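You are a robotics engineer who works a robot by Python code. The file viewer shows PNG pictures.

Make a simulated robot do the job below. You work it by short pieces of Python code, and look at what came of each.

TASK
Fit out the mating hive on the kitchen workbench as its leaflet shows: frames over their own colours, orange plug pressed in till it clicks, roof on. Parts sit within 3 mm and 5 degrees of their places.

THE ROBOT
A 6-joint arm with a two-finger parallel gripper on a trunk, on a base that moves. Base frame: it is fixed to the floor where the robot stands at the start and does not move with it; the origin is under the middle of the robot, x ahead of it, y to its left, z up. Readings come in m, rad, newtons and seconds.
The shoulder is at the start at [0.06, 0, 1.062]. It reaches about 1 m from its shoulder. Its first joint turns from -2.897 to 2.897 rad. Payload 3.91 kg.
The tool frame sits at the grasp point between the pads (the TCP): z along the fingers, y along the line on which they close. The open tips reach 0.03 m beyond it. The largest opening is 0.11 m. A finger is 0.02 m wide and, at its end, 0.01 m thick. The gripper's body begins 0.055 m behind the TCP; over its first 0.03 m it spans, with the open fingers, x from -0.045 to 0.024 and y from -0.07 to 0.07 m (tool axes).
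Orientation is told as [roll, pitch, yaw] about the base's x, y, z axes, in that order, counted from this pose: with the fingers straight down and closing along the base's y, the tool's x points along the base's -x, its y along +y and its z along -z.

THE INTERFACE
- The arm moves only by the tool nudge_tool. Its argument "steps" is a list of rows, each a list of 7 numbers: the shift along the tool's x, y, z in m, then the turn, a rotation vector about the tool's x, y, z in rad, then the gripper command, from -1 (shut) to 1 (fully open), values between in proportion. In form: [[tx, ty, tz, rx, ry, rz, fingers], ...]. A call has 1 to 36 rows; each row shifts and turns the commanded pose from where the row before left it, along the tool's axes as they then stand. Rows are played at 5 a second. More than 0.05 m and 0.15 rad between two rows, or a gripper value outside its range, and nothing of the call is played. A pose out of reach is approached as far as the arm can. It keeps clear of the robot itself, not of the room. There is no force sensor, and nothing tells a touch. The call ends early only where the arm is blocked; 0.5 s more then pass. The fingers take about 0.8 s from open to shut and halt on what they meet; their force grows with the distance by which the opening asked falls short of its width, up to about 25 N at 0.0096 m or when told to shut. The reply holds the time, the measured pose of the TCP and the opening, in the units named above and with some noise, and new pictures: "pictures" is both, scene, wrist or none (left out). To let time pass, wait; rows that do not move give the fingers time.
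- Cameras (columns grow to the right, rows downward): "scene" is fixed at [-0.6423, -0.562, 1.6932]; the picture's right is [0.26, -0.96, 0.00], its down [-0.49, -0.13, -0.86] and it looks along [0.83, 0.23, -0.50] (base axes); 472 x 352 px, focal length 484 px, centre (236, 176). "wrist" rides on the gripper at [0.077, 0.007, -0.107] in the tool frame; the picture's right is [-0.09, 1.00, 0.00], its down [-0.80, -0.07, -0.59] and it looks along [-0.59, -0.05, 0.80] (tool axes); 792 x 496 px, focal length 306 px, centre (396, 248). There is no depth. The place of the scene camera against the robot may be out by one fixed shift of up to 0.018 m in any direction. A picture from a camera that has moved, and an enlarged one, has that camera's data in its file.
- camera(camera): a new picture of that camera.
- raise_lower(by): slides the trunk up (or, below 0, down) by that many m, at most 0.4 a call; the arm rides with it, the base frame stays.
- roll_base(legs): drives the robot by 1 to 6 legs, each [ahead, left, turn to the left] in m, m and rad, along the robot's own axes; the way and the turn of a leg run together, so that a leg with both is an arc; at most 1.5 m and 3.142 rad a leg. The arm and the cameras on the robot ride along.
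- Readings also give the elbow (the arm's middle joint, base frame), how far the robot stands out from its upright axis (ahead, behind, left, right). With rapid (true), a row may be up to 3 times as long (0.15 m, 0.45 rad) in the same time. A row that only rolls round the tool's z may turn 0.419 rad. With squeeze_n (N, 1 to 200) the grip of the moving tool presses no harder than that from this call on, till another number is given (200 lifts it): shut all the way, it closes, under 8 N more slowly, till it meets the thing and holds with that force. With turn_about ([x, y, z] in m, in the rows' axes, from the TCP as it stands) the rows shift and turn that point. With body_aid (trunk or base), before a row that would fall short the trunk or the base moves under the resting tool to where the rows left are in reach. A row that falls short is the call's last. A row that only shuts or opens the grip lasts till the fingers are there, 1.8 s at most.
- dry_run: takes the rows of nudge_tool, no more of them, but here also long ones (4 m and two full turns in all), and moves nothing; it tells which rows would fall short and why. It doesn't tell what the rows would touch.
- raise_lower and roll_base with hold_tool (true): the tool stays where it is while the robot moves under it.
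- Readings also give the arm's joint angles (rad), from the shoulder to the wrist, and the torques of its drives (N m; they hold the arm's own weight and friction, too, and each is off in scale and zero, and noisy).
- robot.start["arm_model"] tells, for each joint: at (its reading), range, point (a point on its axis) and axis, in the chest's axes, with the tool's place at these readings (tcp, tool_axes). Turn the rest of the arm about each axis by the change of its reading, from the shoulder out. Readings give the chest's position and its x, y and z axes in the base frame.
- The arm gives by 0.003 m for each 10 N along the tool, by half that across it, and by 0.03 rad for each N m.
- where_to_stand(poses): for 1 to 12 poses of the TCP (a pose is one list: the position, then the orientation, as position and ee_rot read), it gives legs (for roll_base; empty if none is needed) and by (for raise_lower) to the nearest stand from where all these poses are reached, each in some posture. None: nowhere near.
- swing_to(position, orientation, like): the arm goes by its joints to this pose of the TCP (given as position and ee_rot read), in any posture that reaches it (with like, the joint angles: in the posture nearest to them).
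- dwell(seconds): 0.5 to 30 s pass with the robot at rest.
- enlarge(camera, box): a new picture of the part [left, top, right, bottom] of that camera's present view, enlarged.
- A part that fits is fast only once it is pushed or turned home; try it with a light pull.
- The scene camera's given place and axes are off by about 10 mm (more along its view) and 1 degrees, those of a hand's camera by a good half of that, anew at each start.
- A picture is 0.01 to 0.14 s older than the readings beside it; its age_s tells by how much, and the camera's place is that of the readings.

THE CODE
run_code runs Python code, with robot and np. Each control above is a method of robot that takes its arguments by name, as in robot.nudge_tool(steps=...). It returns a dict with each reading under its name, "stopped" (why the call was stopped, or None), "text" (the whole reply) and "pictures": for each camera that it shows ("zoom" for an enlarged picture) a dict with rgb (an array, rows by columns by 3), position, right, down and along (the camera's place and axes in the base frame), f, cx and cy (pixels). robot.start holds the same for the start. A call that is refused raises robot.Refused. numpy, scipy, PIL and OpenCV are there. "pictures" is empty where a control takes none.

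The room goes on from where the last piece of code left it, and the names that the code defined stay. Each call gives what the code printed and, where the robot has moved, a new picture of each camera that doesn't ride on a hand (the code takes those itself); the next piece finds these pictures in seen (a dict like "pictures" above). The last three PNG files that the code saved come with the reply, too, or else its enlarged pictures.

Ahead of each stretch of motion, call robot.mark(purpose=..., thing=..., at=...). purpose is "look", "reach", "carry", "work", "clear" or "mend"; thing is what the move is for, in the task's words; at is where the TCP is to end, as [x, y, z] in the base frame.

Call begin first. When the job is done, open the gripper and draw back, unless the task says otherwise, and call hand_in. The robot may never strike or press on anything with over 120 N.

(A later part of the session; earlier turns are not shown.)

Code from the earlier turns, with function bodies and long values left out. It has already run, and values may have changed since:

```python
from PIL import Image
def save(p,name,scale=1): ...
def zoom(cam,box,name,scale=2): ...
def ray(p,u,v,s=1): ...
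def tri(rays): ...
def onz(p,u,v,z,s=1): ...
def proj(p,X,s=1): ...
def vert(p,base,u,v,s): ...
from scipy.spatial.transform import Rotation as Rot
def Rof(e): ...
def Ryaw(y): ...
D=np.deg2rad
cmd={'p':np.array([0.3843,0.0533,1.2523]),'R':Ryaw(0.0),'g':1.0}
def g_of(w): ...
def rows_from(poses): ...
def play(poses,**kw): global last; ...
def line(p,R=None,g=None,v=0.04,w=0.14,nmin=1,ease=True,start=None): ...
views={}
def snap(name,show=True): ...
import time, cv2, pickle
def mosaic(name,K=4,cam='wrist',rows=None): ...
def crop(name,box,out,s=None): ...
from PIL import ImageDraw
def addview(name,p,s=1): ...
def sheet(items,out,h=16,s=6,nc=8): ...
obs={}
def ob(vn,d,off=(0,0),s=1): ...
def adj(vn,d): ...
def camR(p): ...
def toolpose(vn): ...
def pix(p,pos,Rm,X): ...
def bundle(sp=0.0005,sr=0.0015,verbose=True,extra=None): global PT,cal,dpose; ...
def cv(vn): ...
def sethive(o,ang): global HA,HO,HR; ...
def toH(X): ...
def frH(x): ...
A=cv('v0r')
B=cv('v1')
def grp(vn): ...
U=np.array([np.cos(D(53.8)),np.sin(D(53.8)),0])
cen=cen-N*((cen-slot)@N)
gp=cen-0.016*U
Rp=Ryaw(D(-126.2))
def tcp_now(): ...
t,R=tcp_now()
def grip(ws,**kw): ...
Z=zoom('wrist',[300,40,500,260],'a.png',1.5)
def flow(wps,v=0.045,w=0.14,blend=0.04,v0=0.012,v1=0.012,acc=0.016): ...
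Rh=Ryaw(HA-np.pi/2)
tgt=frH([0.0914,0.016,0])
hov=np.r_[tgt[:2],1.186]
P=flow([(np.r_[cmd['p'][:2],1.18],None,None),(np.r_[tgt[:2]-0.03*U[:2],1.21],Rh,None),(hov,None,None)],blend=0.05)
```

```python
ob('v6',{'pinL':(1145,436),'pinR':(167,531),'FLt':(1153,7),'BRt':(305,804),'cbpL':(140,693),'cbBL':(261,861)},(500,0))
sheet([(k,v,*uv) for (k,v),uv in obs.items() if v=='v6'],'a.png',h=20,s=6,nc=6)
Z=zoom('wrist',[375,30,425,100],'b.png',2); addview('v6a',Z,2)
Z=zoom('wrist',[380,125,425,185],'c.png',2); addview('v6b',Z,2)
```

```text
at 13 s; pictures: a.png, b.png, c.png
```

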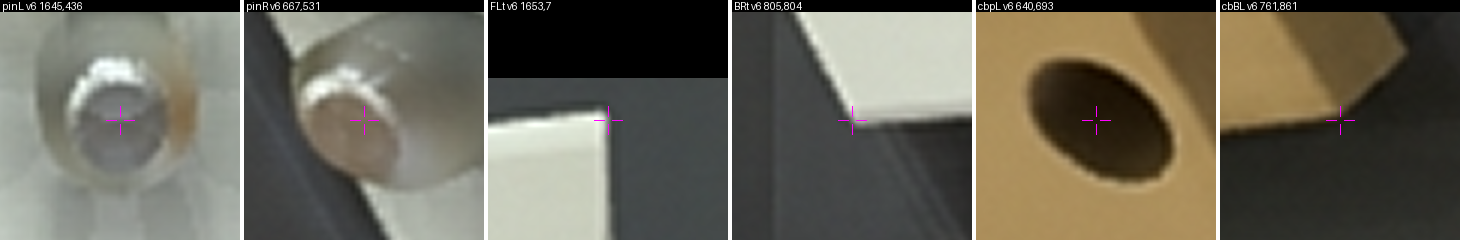

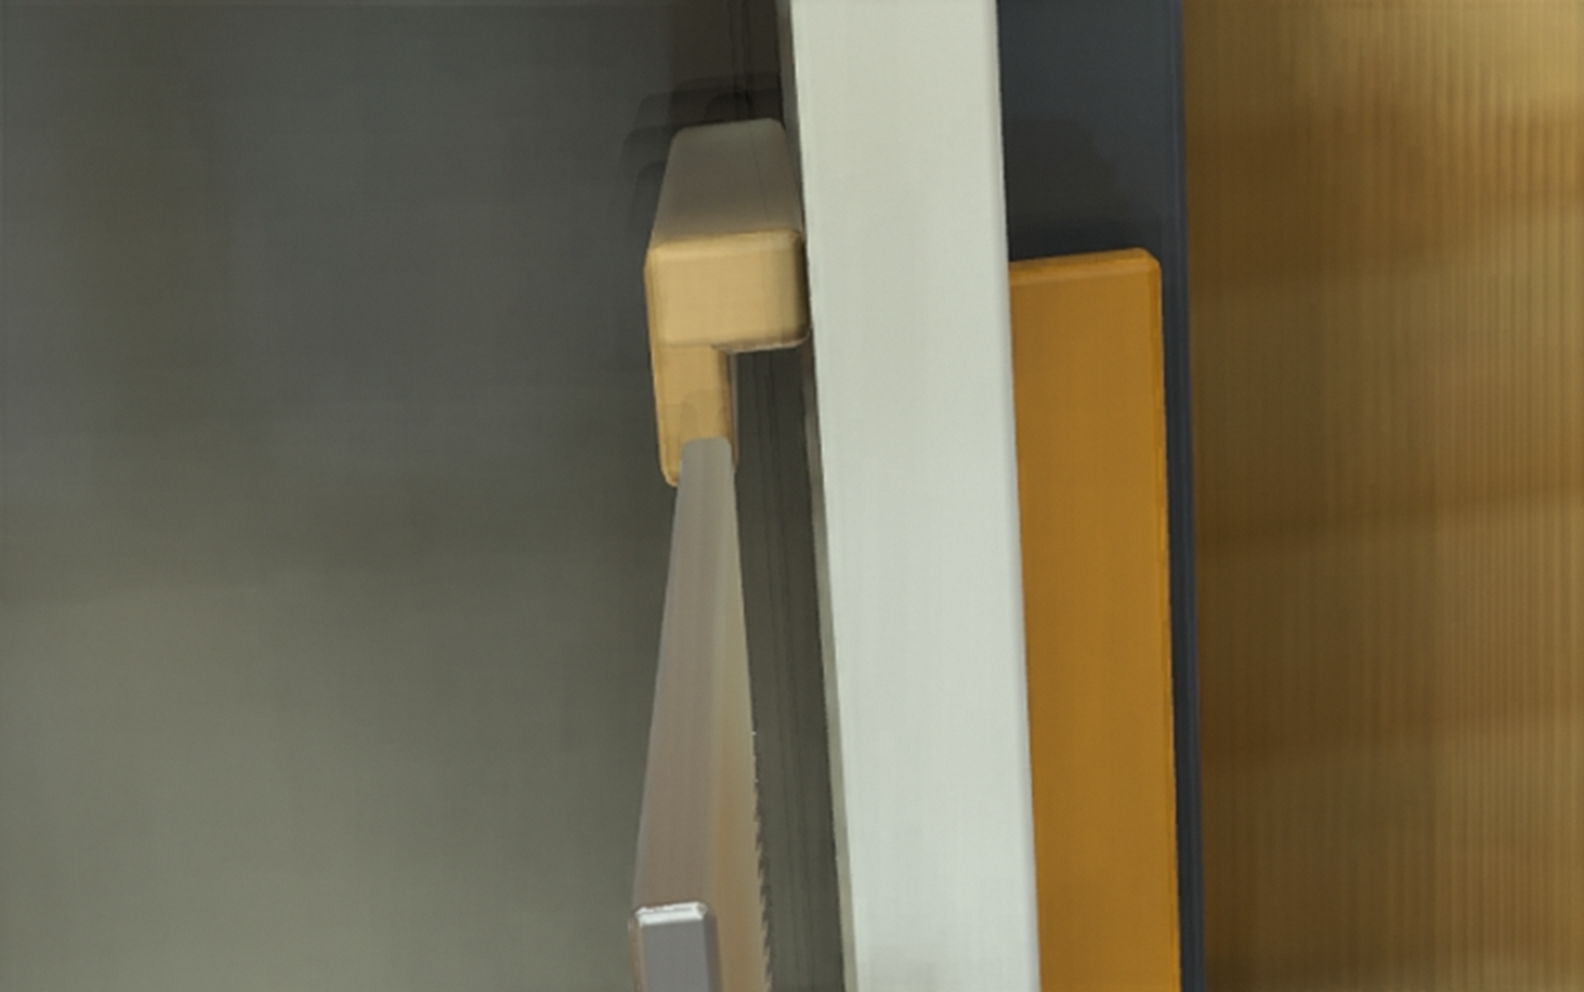

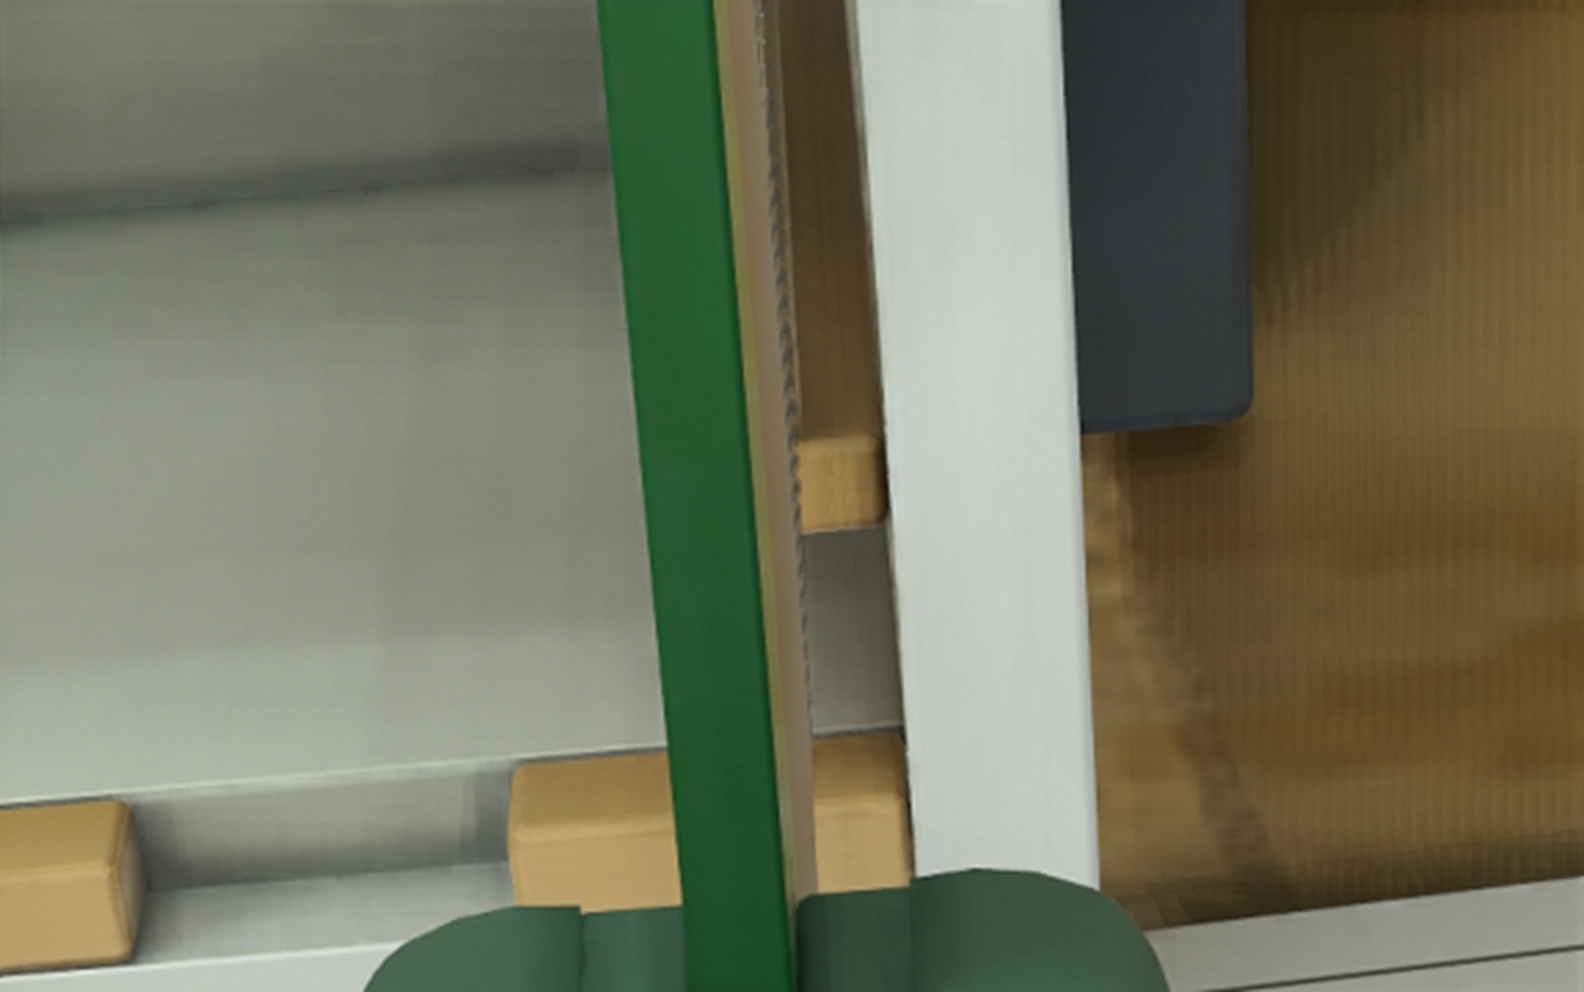

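```python
adj('v6',dict(pinL=(0,1),pinR=(-2.5,2.5),FLt=(0,-1.5),BRt=(0,1),cbpL=(.7,0),cbBL=(0,-.5)))
ob('v4z',{'exgL':(627,243),'exgR':(649,648)})
bundle()
def fit_hive():
    o=(PT['pinL']+PT['pinR'])/2; a=PT['pinL']-PT['pinR']; z=np.mean([PT[k][2] for k in('FLt','FRt','BRt')])
    a2=PT['FLt']-PT['FRt']; sethive([o[0],o[1],z],(np.arctan2(a[1],a[0])+np.arctan2(a2[1],a2[0]))/2); print('hive',HO,np.degrees(HA),np.degrees(np.arctan2(a[1],a[0])))
fit_hive()
def intool(vn,u,v,z):
    p=views[vn]; d=cal[1]@np.array([(u-p['cx'])/p['f'],(v-p['cy'])/p['f'],1]); return cal[0]+d*(z-cal[0][2])/d[2]
A=cv('v6a');B=cv('v6b')
print('tcp in hive',toH(A['tp'])*1000,Rot.from_matrix(A['tR']@Rh.T).as_rotvec()*1000)
print('top near',intool('v6a',672,908,0.0185)*1000)
for L in (0.114,0.117,0.120):
    q=intool('v6a',706,438,0.0185+L); print(L,q*1000,toH(A['tp']+A['tR']@q)*1000)
for k,(V,u,v) in {'in corner':(A,733,352),'wall':(A,808,343),'lip':(A,738,478),'wall2':(A,856,985),'back wall':(B,886,437),'back lip':(B,800,440)}.items(): print(k,toH(onz(V,u,v,HO[2]-0.002))*1000)
```

```text
Traceback (most recent call last):
  File "code23", line 4, in <module>
    bundle()
    ~~~~~~^^
  File "code14", line 29, in bundle
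    tp={g:toolpose(g) for g in gs}
          ~~~~~~~~^^^
  File "code14", line 13, in toolpose
    p=views[vn]; Rt=camR(p)@Rc0.T; return np.array(p['position'])-Rt@c0,Rt
      ~~~~~^^^^
KeyError: 'v4'
at 13 s; pictures: none, as the robot has not moved
```

```python
views['v4']=views['v4z']
bundle()
def fit_hive():
    o=(PT['pinL']+PT['pinR'])/2; a=PT['pinL']-PT['pinR']; z=np.mean([PT[k][2] for k in('FLt','FRt','BRt')])
    a2=PT['FLt']-PT['FRt']; sethive([o[0],o[1],z],(np.arctan2(a[1],a[0])+np.arctan2(a2[1],a2[0]))/2); print('hive',HO,np.degrees(HA),np.degrees(np.arctan2(a[1],a[0])))
fit_hive()
def intool(vn,u,v,z):
    p=views[vn]; d=cal[1]@np.array([(u-p['cx'])/p['f'],(v-p['cy'])/p['f'],1]); return cal[0]+d*(z-cal[0][2])/d[2]
A=cv('v6a');B=cv('v6b')
print('tcp in hive',toH(A['tp'])*1000,Rot.from_matrix(A['tR']@Rh.T).as_rotvec()*1000)
print('top near',intool('v6a',672,908,0.0185)*1000)
for L in (0.114,0.117,0.120):
    q=intool('v6a',706,438,0.0185+L); print(L,q*1000,toH(A['tp']+A['tR']@q)*1000)
for k,(V,u,v) in {'in corner':(A,733,352),'wall':(A,808,343),'lip':(A,738,478),'wall2':(A,856,985),'back wall':(B,886,437),'back lip':(B,800,440)}.items(): print(k,toH(onz(V,u,v,HO[2]-0.002))*1000)
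```

```text
cam corr [-5.1604 -3.2886 -0.4721 -8.9245 -1.6122 -0.0871] sd [0.4483 0.1709 1.051  1.922  1.0703 0.6067]
v0 [-0.1257  0.0597  0.389  -0.9925  0.4317  0.2616]
v1 [-0.1444 -0.224  -0.1512 -0.2994  1.0185 -0.3779]
v2 [ 0.1942  0.0023  0.6052 -0.2632 -1.2731  0.2746]
v3 [ 0.0368 -0.5026 -0.2903  0.158   0.3381 -0.259 ]
v4 [-0.1781  1.0233 -0.1408  0.0968  0.0567  0.0338]
v6 [ 0.2207 -0.1101 -0.3291  0.0259 -1.0545  1.004 ]
{'tip': array([0.0097, 0.0008, 0.03  ]), 'far': array([-0.0097,  0.0008,  0.03  ]), 'seam': array([0.01  , 0.0042, 0.0298]), 'notch': array([0.0103, 0.0144, 0.0003])}
rms 0.2542824504913623 []
BRt [ 0.5083 -0.1614  1.0343]
FLt [0.5382 0.083  1.0337]
FRt [ 0.4074 -0.0807  1.0338]
b1 [ 0.4627 -0.0112  0.9787]
b2 [0.4743 0.0043 0.9806]
b3 [ 0.4622 -0.0112  1.0342]
b4 [0.4742 0.0043 1.0345]
blRB [ 0.2726 -0.5883  0.9981]
blRF [ 0.2573 -0.5774  0.9976]
blkBR [ 0.2492 -0.3435  0.9155]
blkFR [ 0.2175 -0.3203  0.915 ]
cbBL [ 0.4944 -0.3013  0.9132]
cbBR [ 0.3709 -0.4708  0.9127]
cbFR [ 0.2665 -0.3934  0.9128]
cbh [ 0.4066 -0.311   0.9133]
cbpL [ 0.4388 -0.2673  0.9132]
cbpR [ 0.3215 -0.4271  0.9132]
dLB [ 0.2662 -0.4431  1.0136]
dLF [ 0.2617 -0.4397  1.0136]
dRB [ 0.2026 -0.53    1.0136]
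dRF [ 0.198  -0.527   1.0133]
exgL [ 0.1882 -0.4186  1.0131]
exgR [ 0.1551 -0.4637  1.0132]
pinL [0.5856 0.0379 1.0395]
pinR [ 0.4613 -0.1168  1.0404]
r1 [0.4831 0.0151 0.9804]
r2 [0.4951 0.0307 0.9809]
y1 [0.5047 0.0416 0.9796]
y2 [0.5163 0.057  0.981 ]
y3 [0.5043 0.0415 1.0341]
y4 [0.5169 0.0571 1.034 ]
hive [ 0.5234 -0.0394  1.0339] 51.283593879433816 51.21854652822689
tcp in hive [ 88.4184  14.8196 152.3572] [ 3.4942  0.5224 -5.504 ]
top near [49.2997 -0.0223 18.5   ]
0.114 [ 48.9208   0.1619 132.5   ] [ 89.0689 -34.4429  19.9853]
0.117 [ 48.6343   0.1175 135.5   ] [ 89.0308 -34.1643  16.9845]
0.12 [ 48.3478   0.0732 138.5   ] [ 88.9926 -33.8857  13.9837]
in corner [ 90.529  -36.0377  -2.    ]
wall [ 94.393  -36.0761  -2.    ]
lip [ 90.2791 -30.4733  -2.    ]
wall2 [94.5955 -5.7894 -2.    ]
back wall [94.6905 35.6001 -2.    ]
back lip [90.1904 35.3449 -2.    ]
at 13 s; pictures: none, as the robot has not moved
```

```python
Av=HR[:,0].copy();Bv=HR[:,1].copy();Zv=np.array([0,0,1.])
def rz(a): return Rot.from_rotvec([0,0,a]).as_matrix()
r=play(line(cmd['p']+0.0030*Av-0.0002*Bv-0.012*Zv,rz(0.004)@cmd['R'],v=0.008,nmin=2))
Z=zoom('wrist',[370,35,430,165],'b.png',2); addview('v7',Z,2)
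Z=zoom('wrist',[375,35,425,85],'a.png',1.5); addview('v7a',Z,1.5)
A=cv('v7');print('tcp in hive',toH(A['tp'])*1000,Rot.from_matrix(A['tR']@Rh.T).as_rotvec()*1000)
```

```text
t 14.1 n 3 pos [0.5933, 0.0244, 1.1732] rot [0.002, 0.004, -0.669] w 0.0014 err mm [-0.6 -0.4 -0.8] mrad [4.1 1.9 0.7] stopped None
   q [-0.166, 0.529, 0.0, 1.122, 0.003, 1.491, 0.834] tau [-0.11, -18.55, 0.18, -8.42, -0.92, -0.03, 0.04] chest [0.002, 0.0011, 1.0621]
tcp in hive [ 92.3406  14.6326 139.2746] [3.7331 3.3365 3.1696]
at 14 s; pictures: scene, b.png, a.png
```

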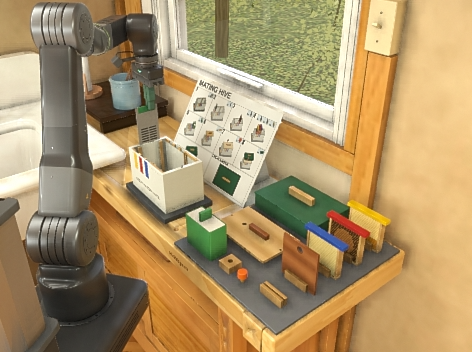

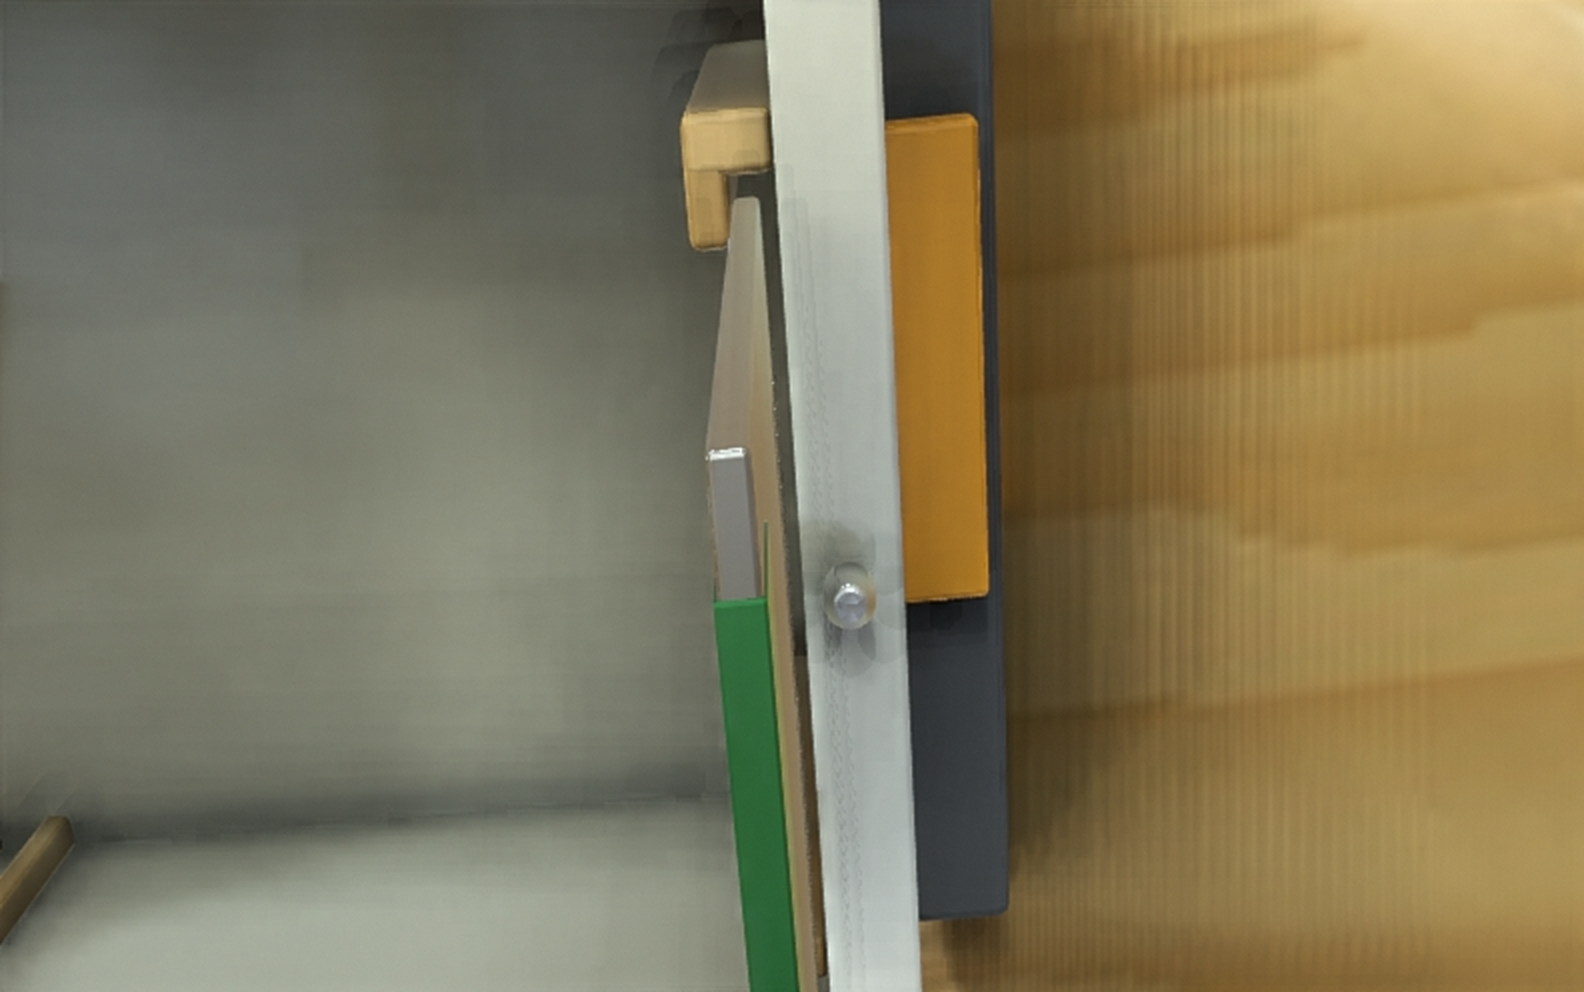

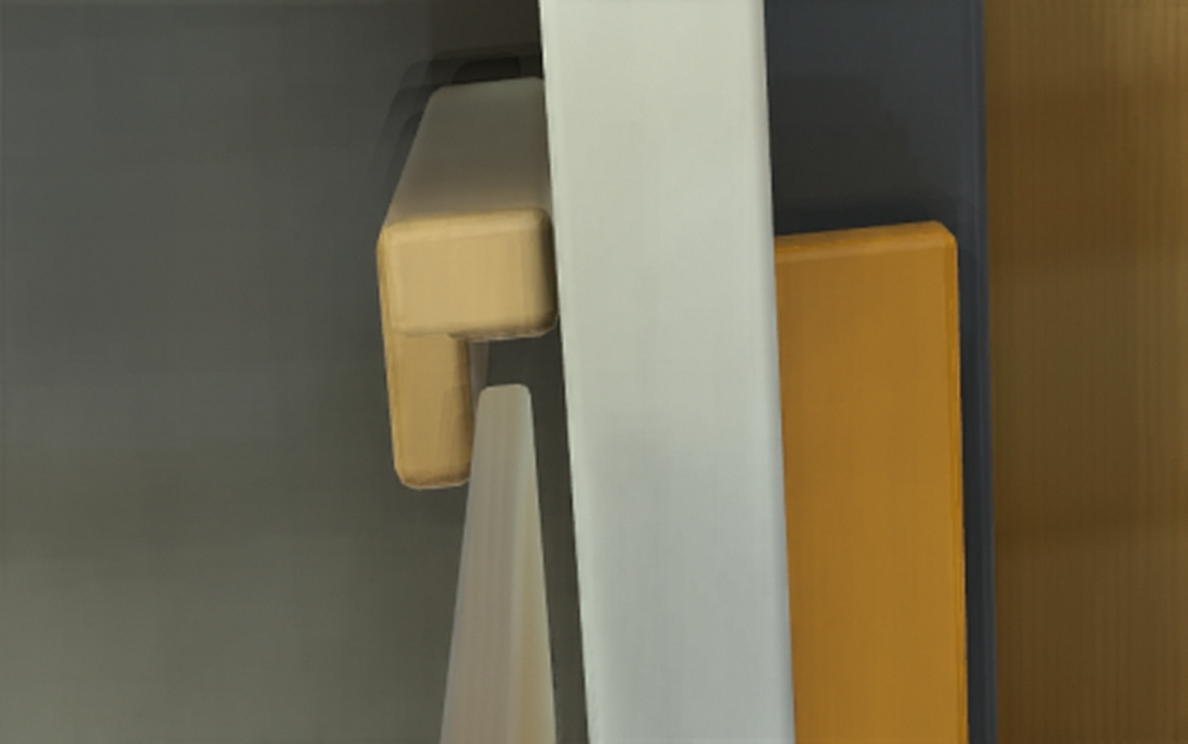

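```python
Z=zoom('wrist',[380,125,425,175],'a.png',1.5); addview('v7b',Z,1.5)
B=cv('v7b');A=cv('v7a')
for nm,V in (('a',A),('b',B)):
  for q in ([0.0486,0.00115,0.1355],[-0.020,0.00115,0.1355],[-0.020,0.00115,0.12]):
    print(nm,q,pix(views['v7'+nm],cal[0],cal[1],q))
print(toH(A['tp']+A['tR']@intool('v7a',504,384,0.1355))*1000,[toH(onz(A,u,v,HO[2]-0.002))*1000 for u,v in [(467,342),(558,335)]])
```

```text
a [0.0486, 0.00115, 0.1355] [526.1067 384.093 ]
a [-0.02, 0.00115, 0.1355] [ 637.2655 1839.1949]
a [-0.02, 0.00115, 0.12] [ 642.4795 1948.6611]
b [0.0486, 0.00115, 0.1355] [ 488.9067 -955.107 ]
b [-0.02, 0.00115, 0.1355] [600.0655 499.9949]
b [-0.02, 0.00115, 0.12] [605.2795 609.4611]
[ 92.3403 -34.7285   4.0167] [array([ 90.6835, -36.0003,  -2.    ]), array([ 94.94 , -35.927,  -2.   ])]
at 14 s; pictures: a.png
```

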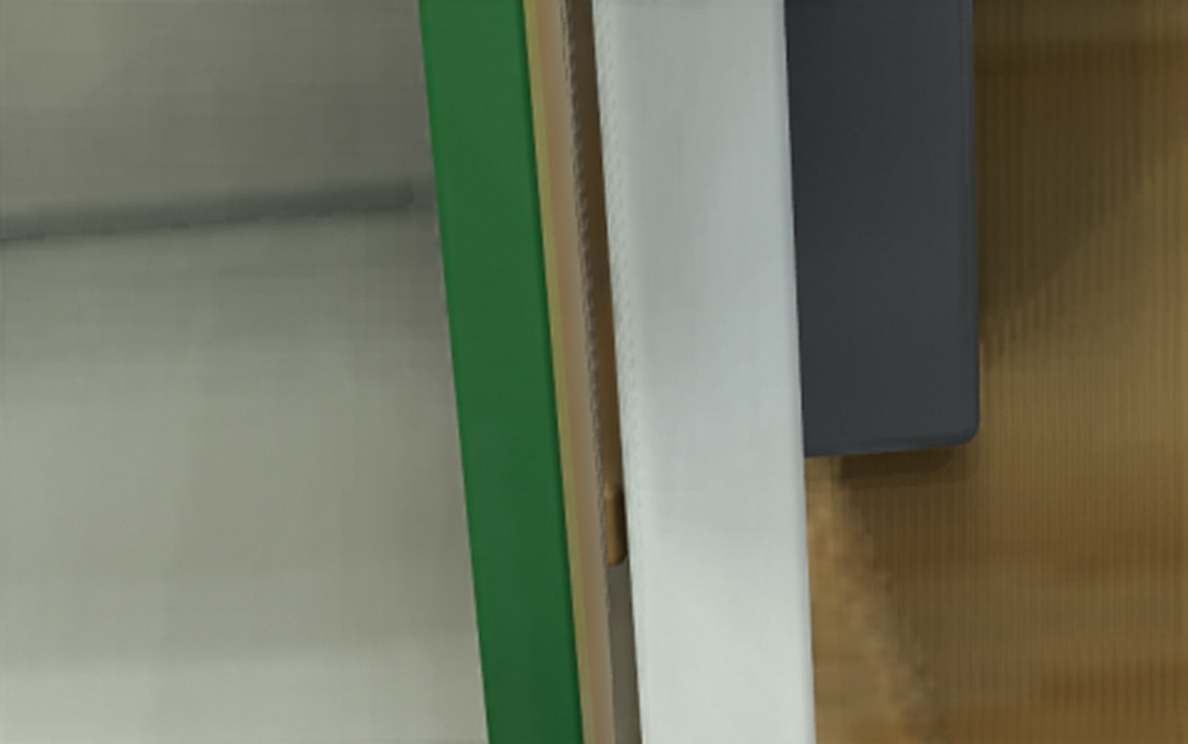

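```python
r=play(line(cmd['p']+0.0003*Av-0.018*Zv,v=0.006))
Z=zoom('wrist',[370,35,430,175],'b.png',1.5); addview('v8',Z,1.5)
print('top near',intool('v6a',672,908,0.0185)*1000, pix(views['v8'],cal[0],cal[1],intool('v6a',672,908,0.0185)))
```

```text
t 15.6 n 5 pos [0.5936, 0.0234, 1.1571] rot [0.004, 0.004, -0.669] w 0.0014 err mm [-0.5 -1.6  1.1] mrad [5.6 0.7 0.7] stopped None
   q [-0.166, 0.539, 0.0, 1.155, 0.003, 1.447, 0.834] tau [0.29, -18.04, 0.07, -8.52, -1.02, -0.03, -0.02] chest [0.002, 0.0011, 1.0621]
top near [49.2997 -0.0223 18.5   ] [548.925 313.875]
at 16 s; pictures: scene, b.png
```

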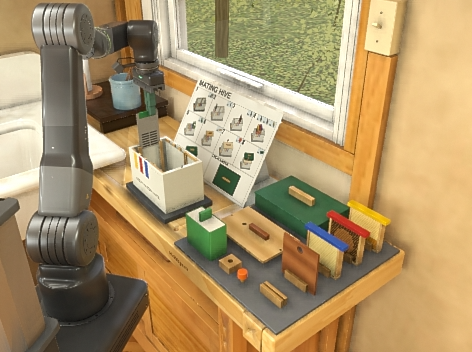

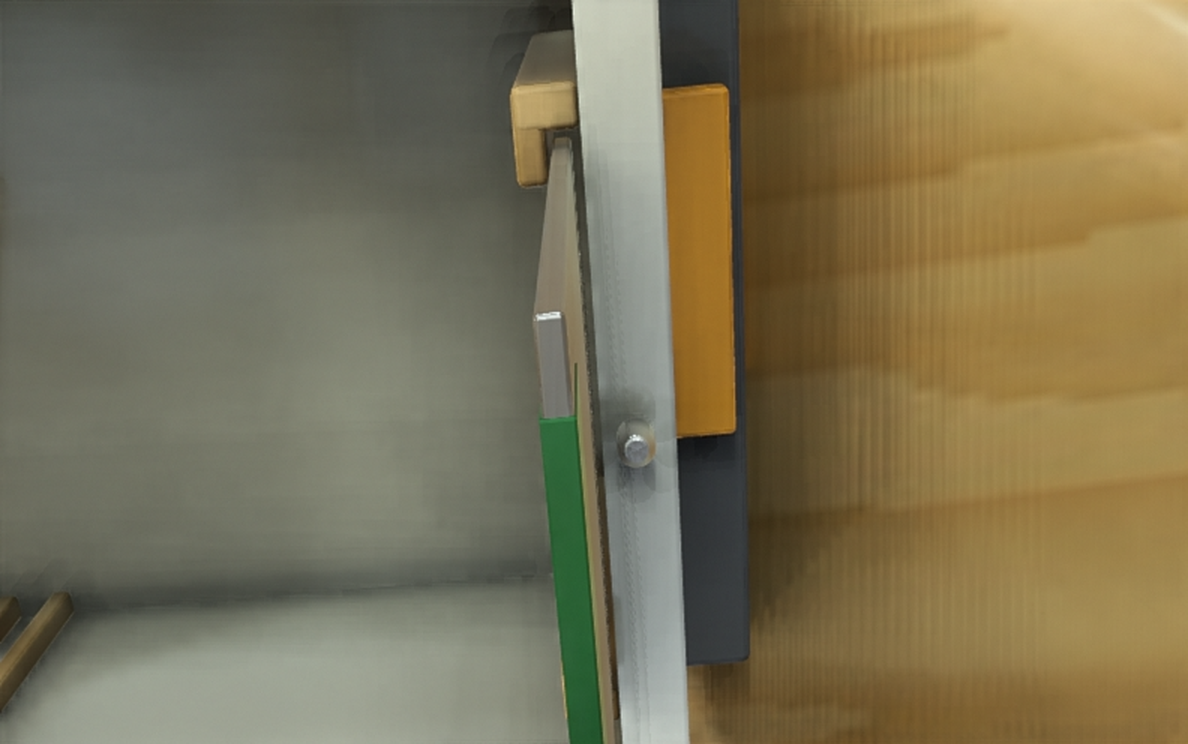

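```python
r=play(flow([(np.r_[cmd['p'][:2]+0.0003*Av[:2],1.0665],None,None)],v=0.018,v0=0.008,v1=0.005,acc=0.007))
Z=zoom('wrist',[340,35,460,225],'b.png',1.5); addview('v9',Z,1.5)
A=cv('v9');print('tcp in hive',toH(A['tp'])*1000, pix(views['v9'],cal[0],cal[1],intool('v6a',672,908,0.0185)))
Z=zoom('scene',[120,105,190,175],'a.png',2)
```

```text
t 17.3 n 7 pos [0.595, 0.0248, 1.0658] rot [0.002, 0.005, -0.669] w 0.0014 err mm [ 0.7 -0.4 -0.7] mrad [4.7 2.7 0.7] stopped None
   q [-0.166, 0.618, 0.0, 1.299, 0.003, 1.227, 0.834] tau [0.11, -19.62, 0.02, -8.02, -1.05, -0.28, 0.0] chest [0.0019, 0.0012, 1.0621]
tcp in hive [93.9713 14.5106 32.4116] [560.8823 231.2686]
at 17 s; pictures: scene, b.png, a.png
```

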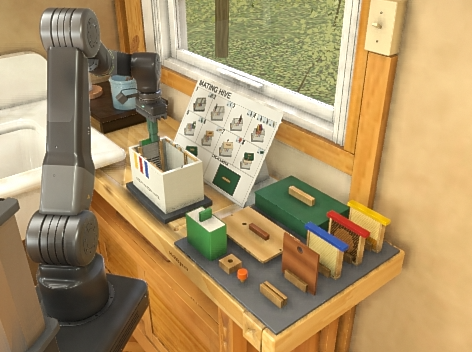

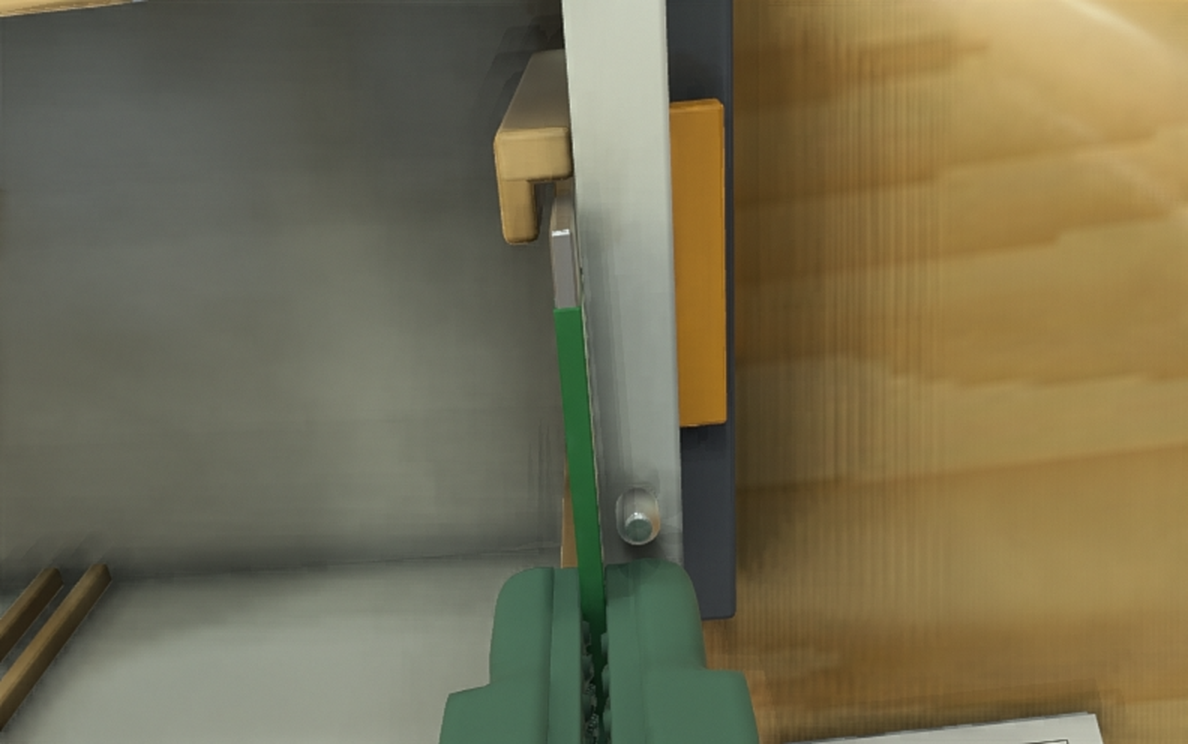

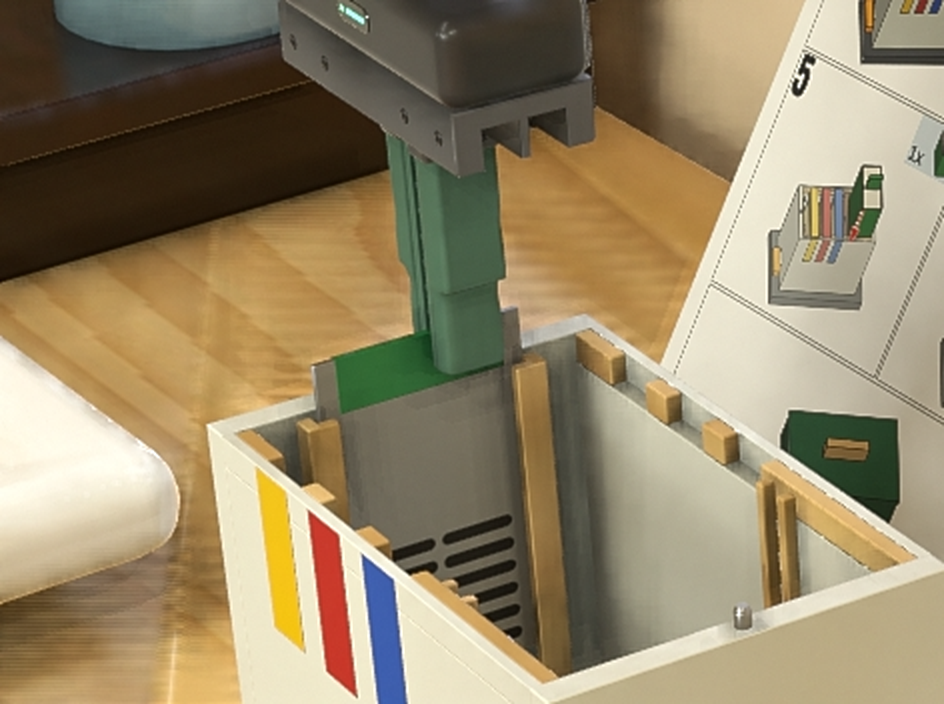

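```python
robot.mark(purpose='clear',thing='queen excluder (grey plate, leaflet step 2)',at=[float(cmd['p'][0]),float(cmd['p'][1]),1.0665])
r=grip([0.008])
Z=zoom('scene',[120,105,190,175],'a.png',2)
m=mosaic('v10'); crop('v10',(0,0,2200,1200),'b.png',0.8)
```

```text
t 18.1 n 1 pos [0.5951, 0.025, 1.0662] rot [-0.006, -0.002, -0.668] w 0.0086 err mm [ 0.8 -0.2 -0.3] mrad [-5.9  2.2  1.7] stopped None
   q [-0.171, 0.618, 0.0, 1.299, -0.005, 1.225, 0.841] tau [0.12, -19.84, -0.06, -6.78, -0.96, -0.05, -0.02] chest [0.0021, 0.0011, 1.0621]
at 18 s; pictures: scene, a.png, b.png
```

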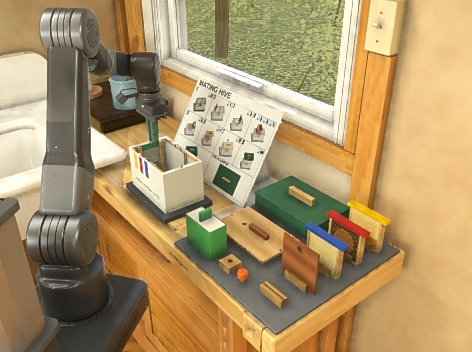

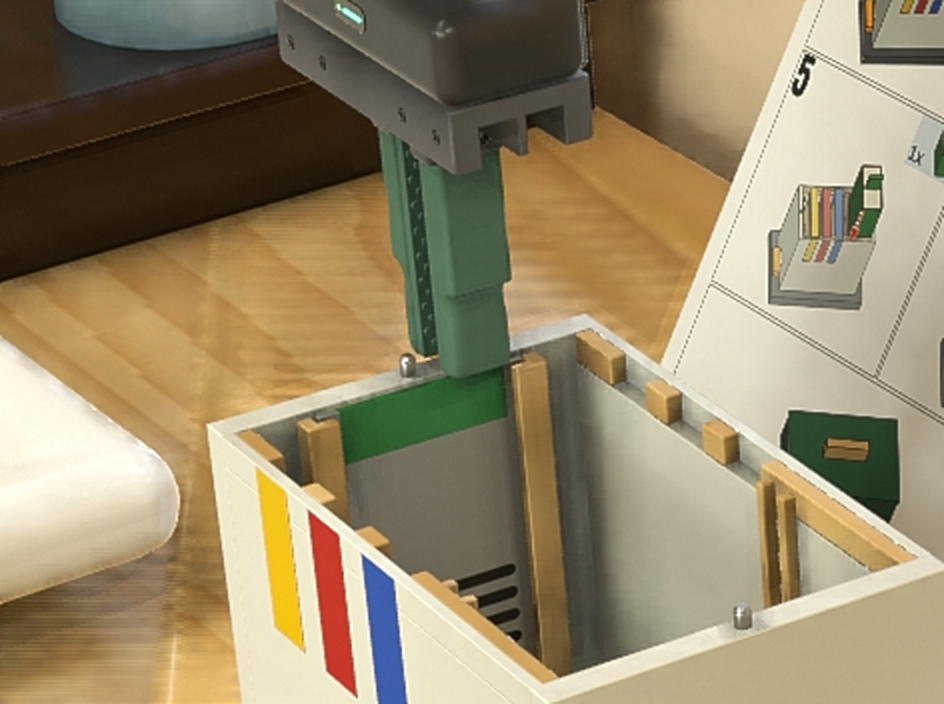

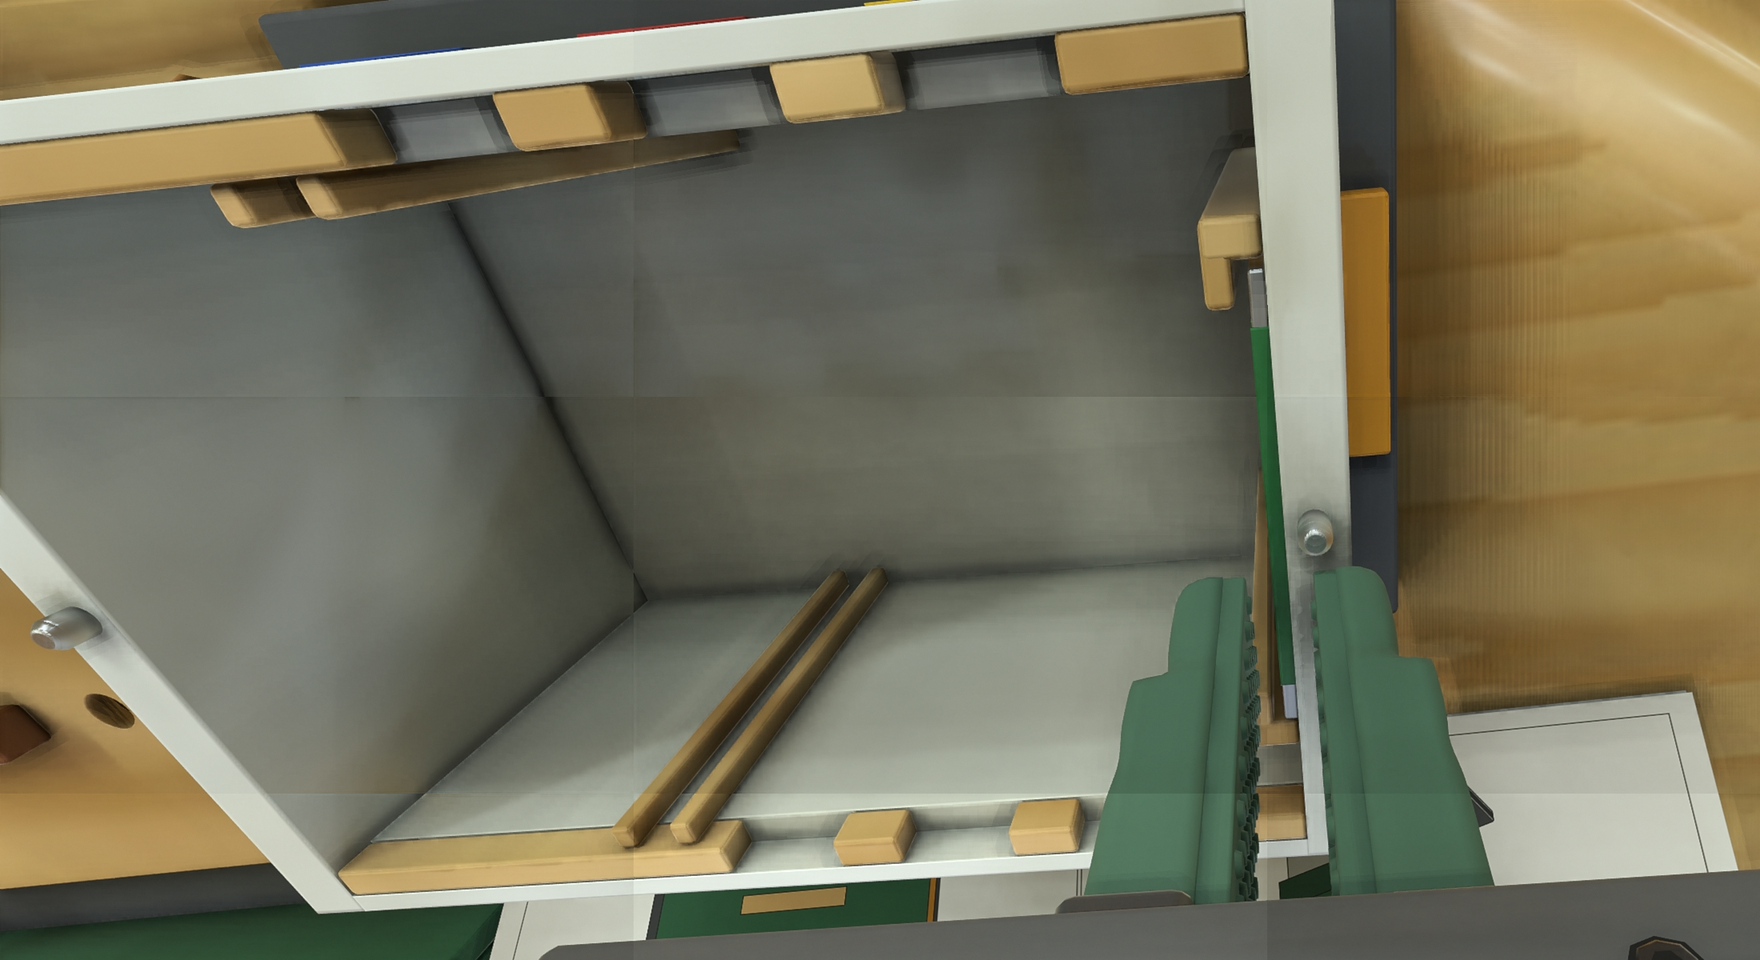

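```python
ob('v10',{'pinL':(1316/.8,543/.8),'pinR':(43/.8,638/.8),'BRt':(317/.8,912/.8)})
sheet([(k,v,*uv) for (k,v),uv in obs.items() if v=='v10'],'a.png',h=25,s=6,nc=6)
def ortho(vn,z,a0,a1,b0,b1,ppm=8,frame=None,grid=10):
    """top view at height z (hive axes, mm); a to the left as seen from the front is drawn to the right"""
    V=cv(vn) if vn[0]=='v' else views[vn]
    aa,bb=np.meshgrid(a0+(np.arange(int((a1-a0)*ppm))+.5)/ppm,b0+(np.arange(int((b1-b0)*ppm))+.5)/ppm)
    f=frH if frame is None else frame
    X=f(np.stack([aa,bb,np.full_like(aa,z)],-1)/1000)
    uv=(proj(V,X)-0.5).astype(np.float32)
    im=Image.fromarray(cv2.remap(V['rgb'],uv[...,0],uv[...,1],cv2.INTER_CUBIC)); d=ImageDraw.Draw(im,'RGBA')
    if grid:
        for a in range(int(np.ceil(a0/grid))*grid,int(a1)+1,grid): d.line([(a-a0)*ppm,0,(a-a0)*ppm,im.height],fill=(255,0,255,70)); d.text(((a-a0)*ppm+2,1),str(a),fill=(255,255,0))
        for b in range(int(np.ceil(b0/grid))*grid,int(b1)+1,grid): d.line([0,(b-b0)*ppm,im.width,(b-b0)*ppm],fill=(255,0,255,70)); d.text((1,(b-b0)*ppm+1),str(b),fill=(255,255,0))
    return im
def stack(ims,out,horiz=False):
    if horiz:
        S=Image.new('RGB',(sum(i.width+4 for i in ims),max(i.height for i in ims)),'white'); y=0
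        for i in ims: S.paste(i,(y,0)); y+=i.width+4
    else:
        S=Image.new('RGB',(max(i.width for i in ims),sum(i.height+4 for i in ims)),'white'); y=0
        for i in ims: S.paste(i,(0,y)); y+=i.height+4
    S.save(out)
stack([ortho(v,-1,-50,100,-68,-42,10) for v in('v6','v10','v0h','v1')],'b.png')
stack([ortho(v,-1,-50,100,42,68,10) for v in('v6','v10','v0h','v1')],'c.png')
```

```text
at 18 s; pictures: a.png, b.png, c.png
```

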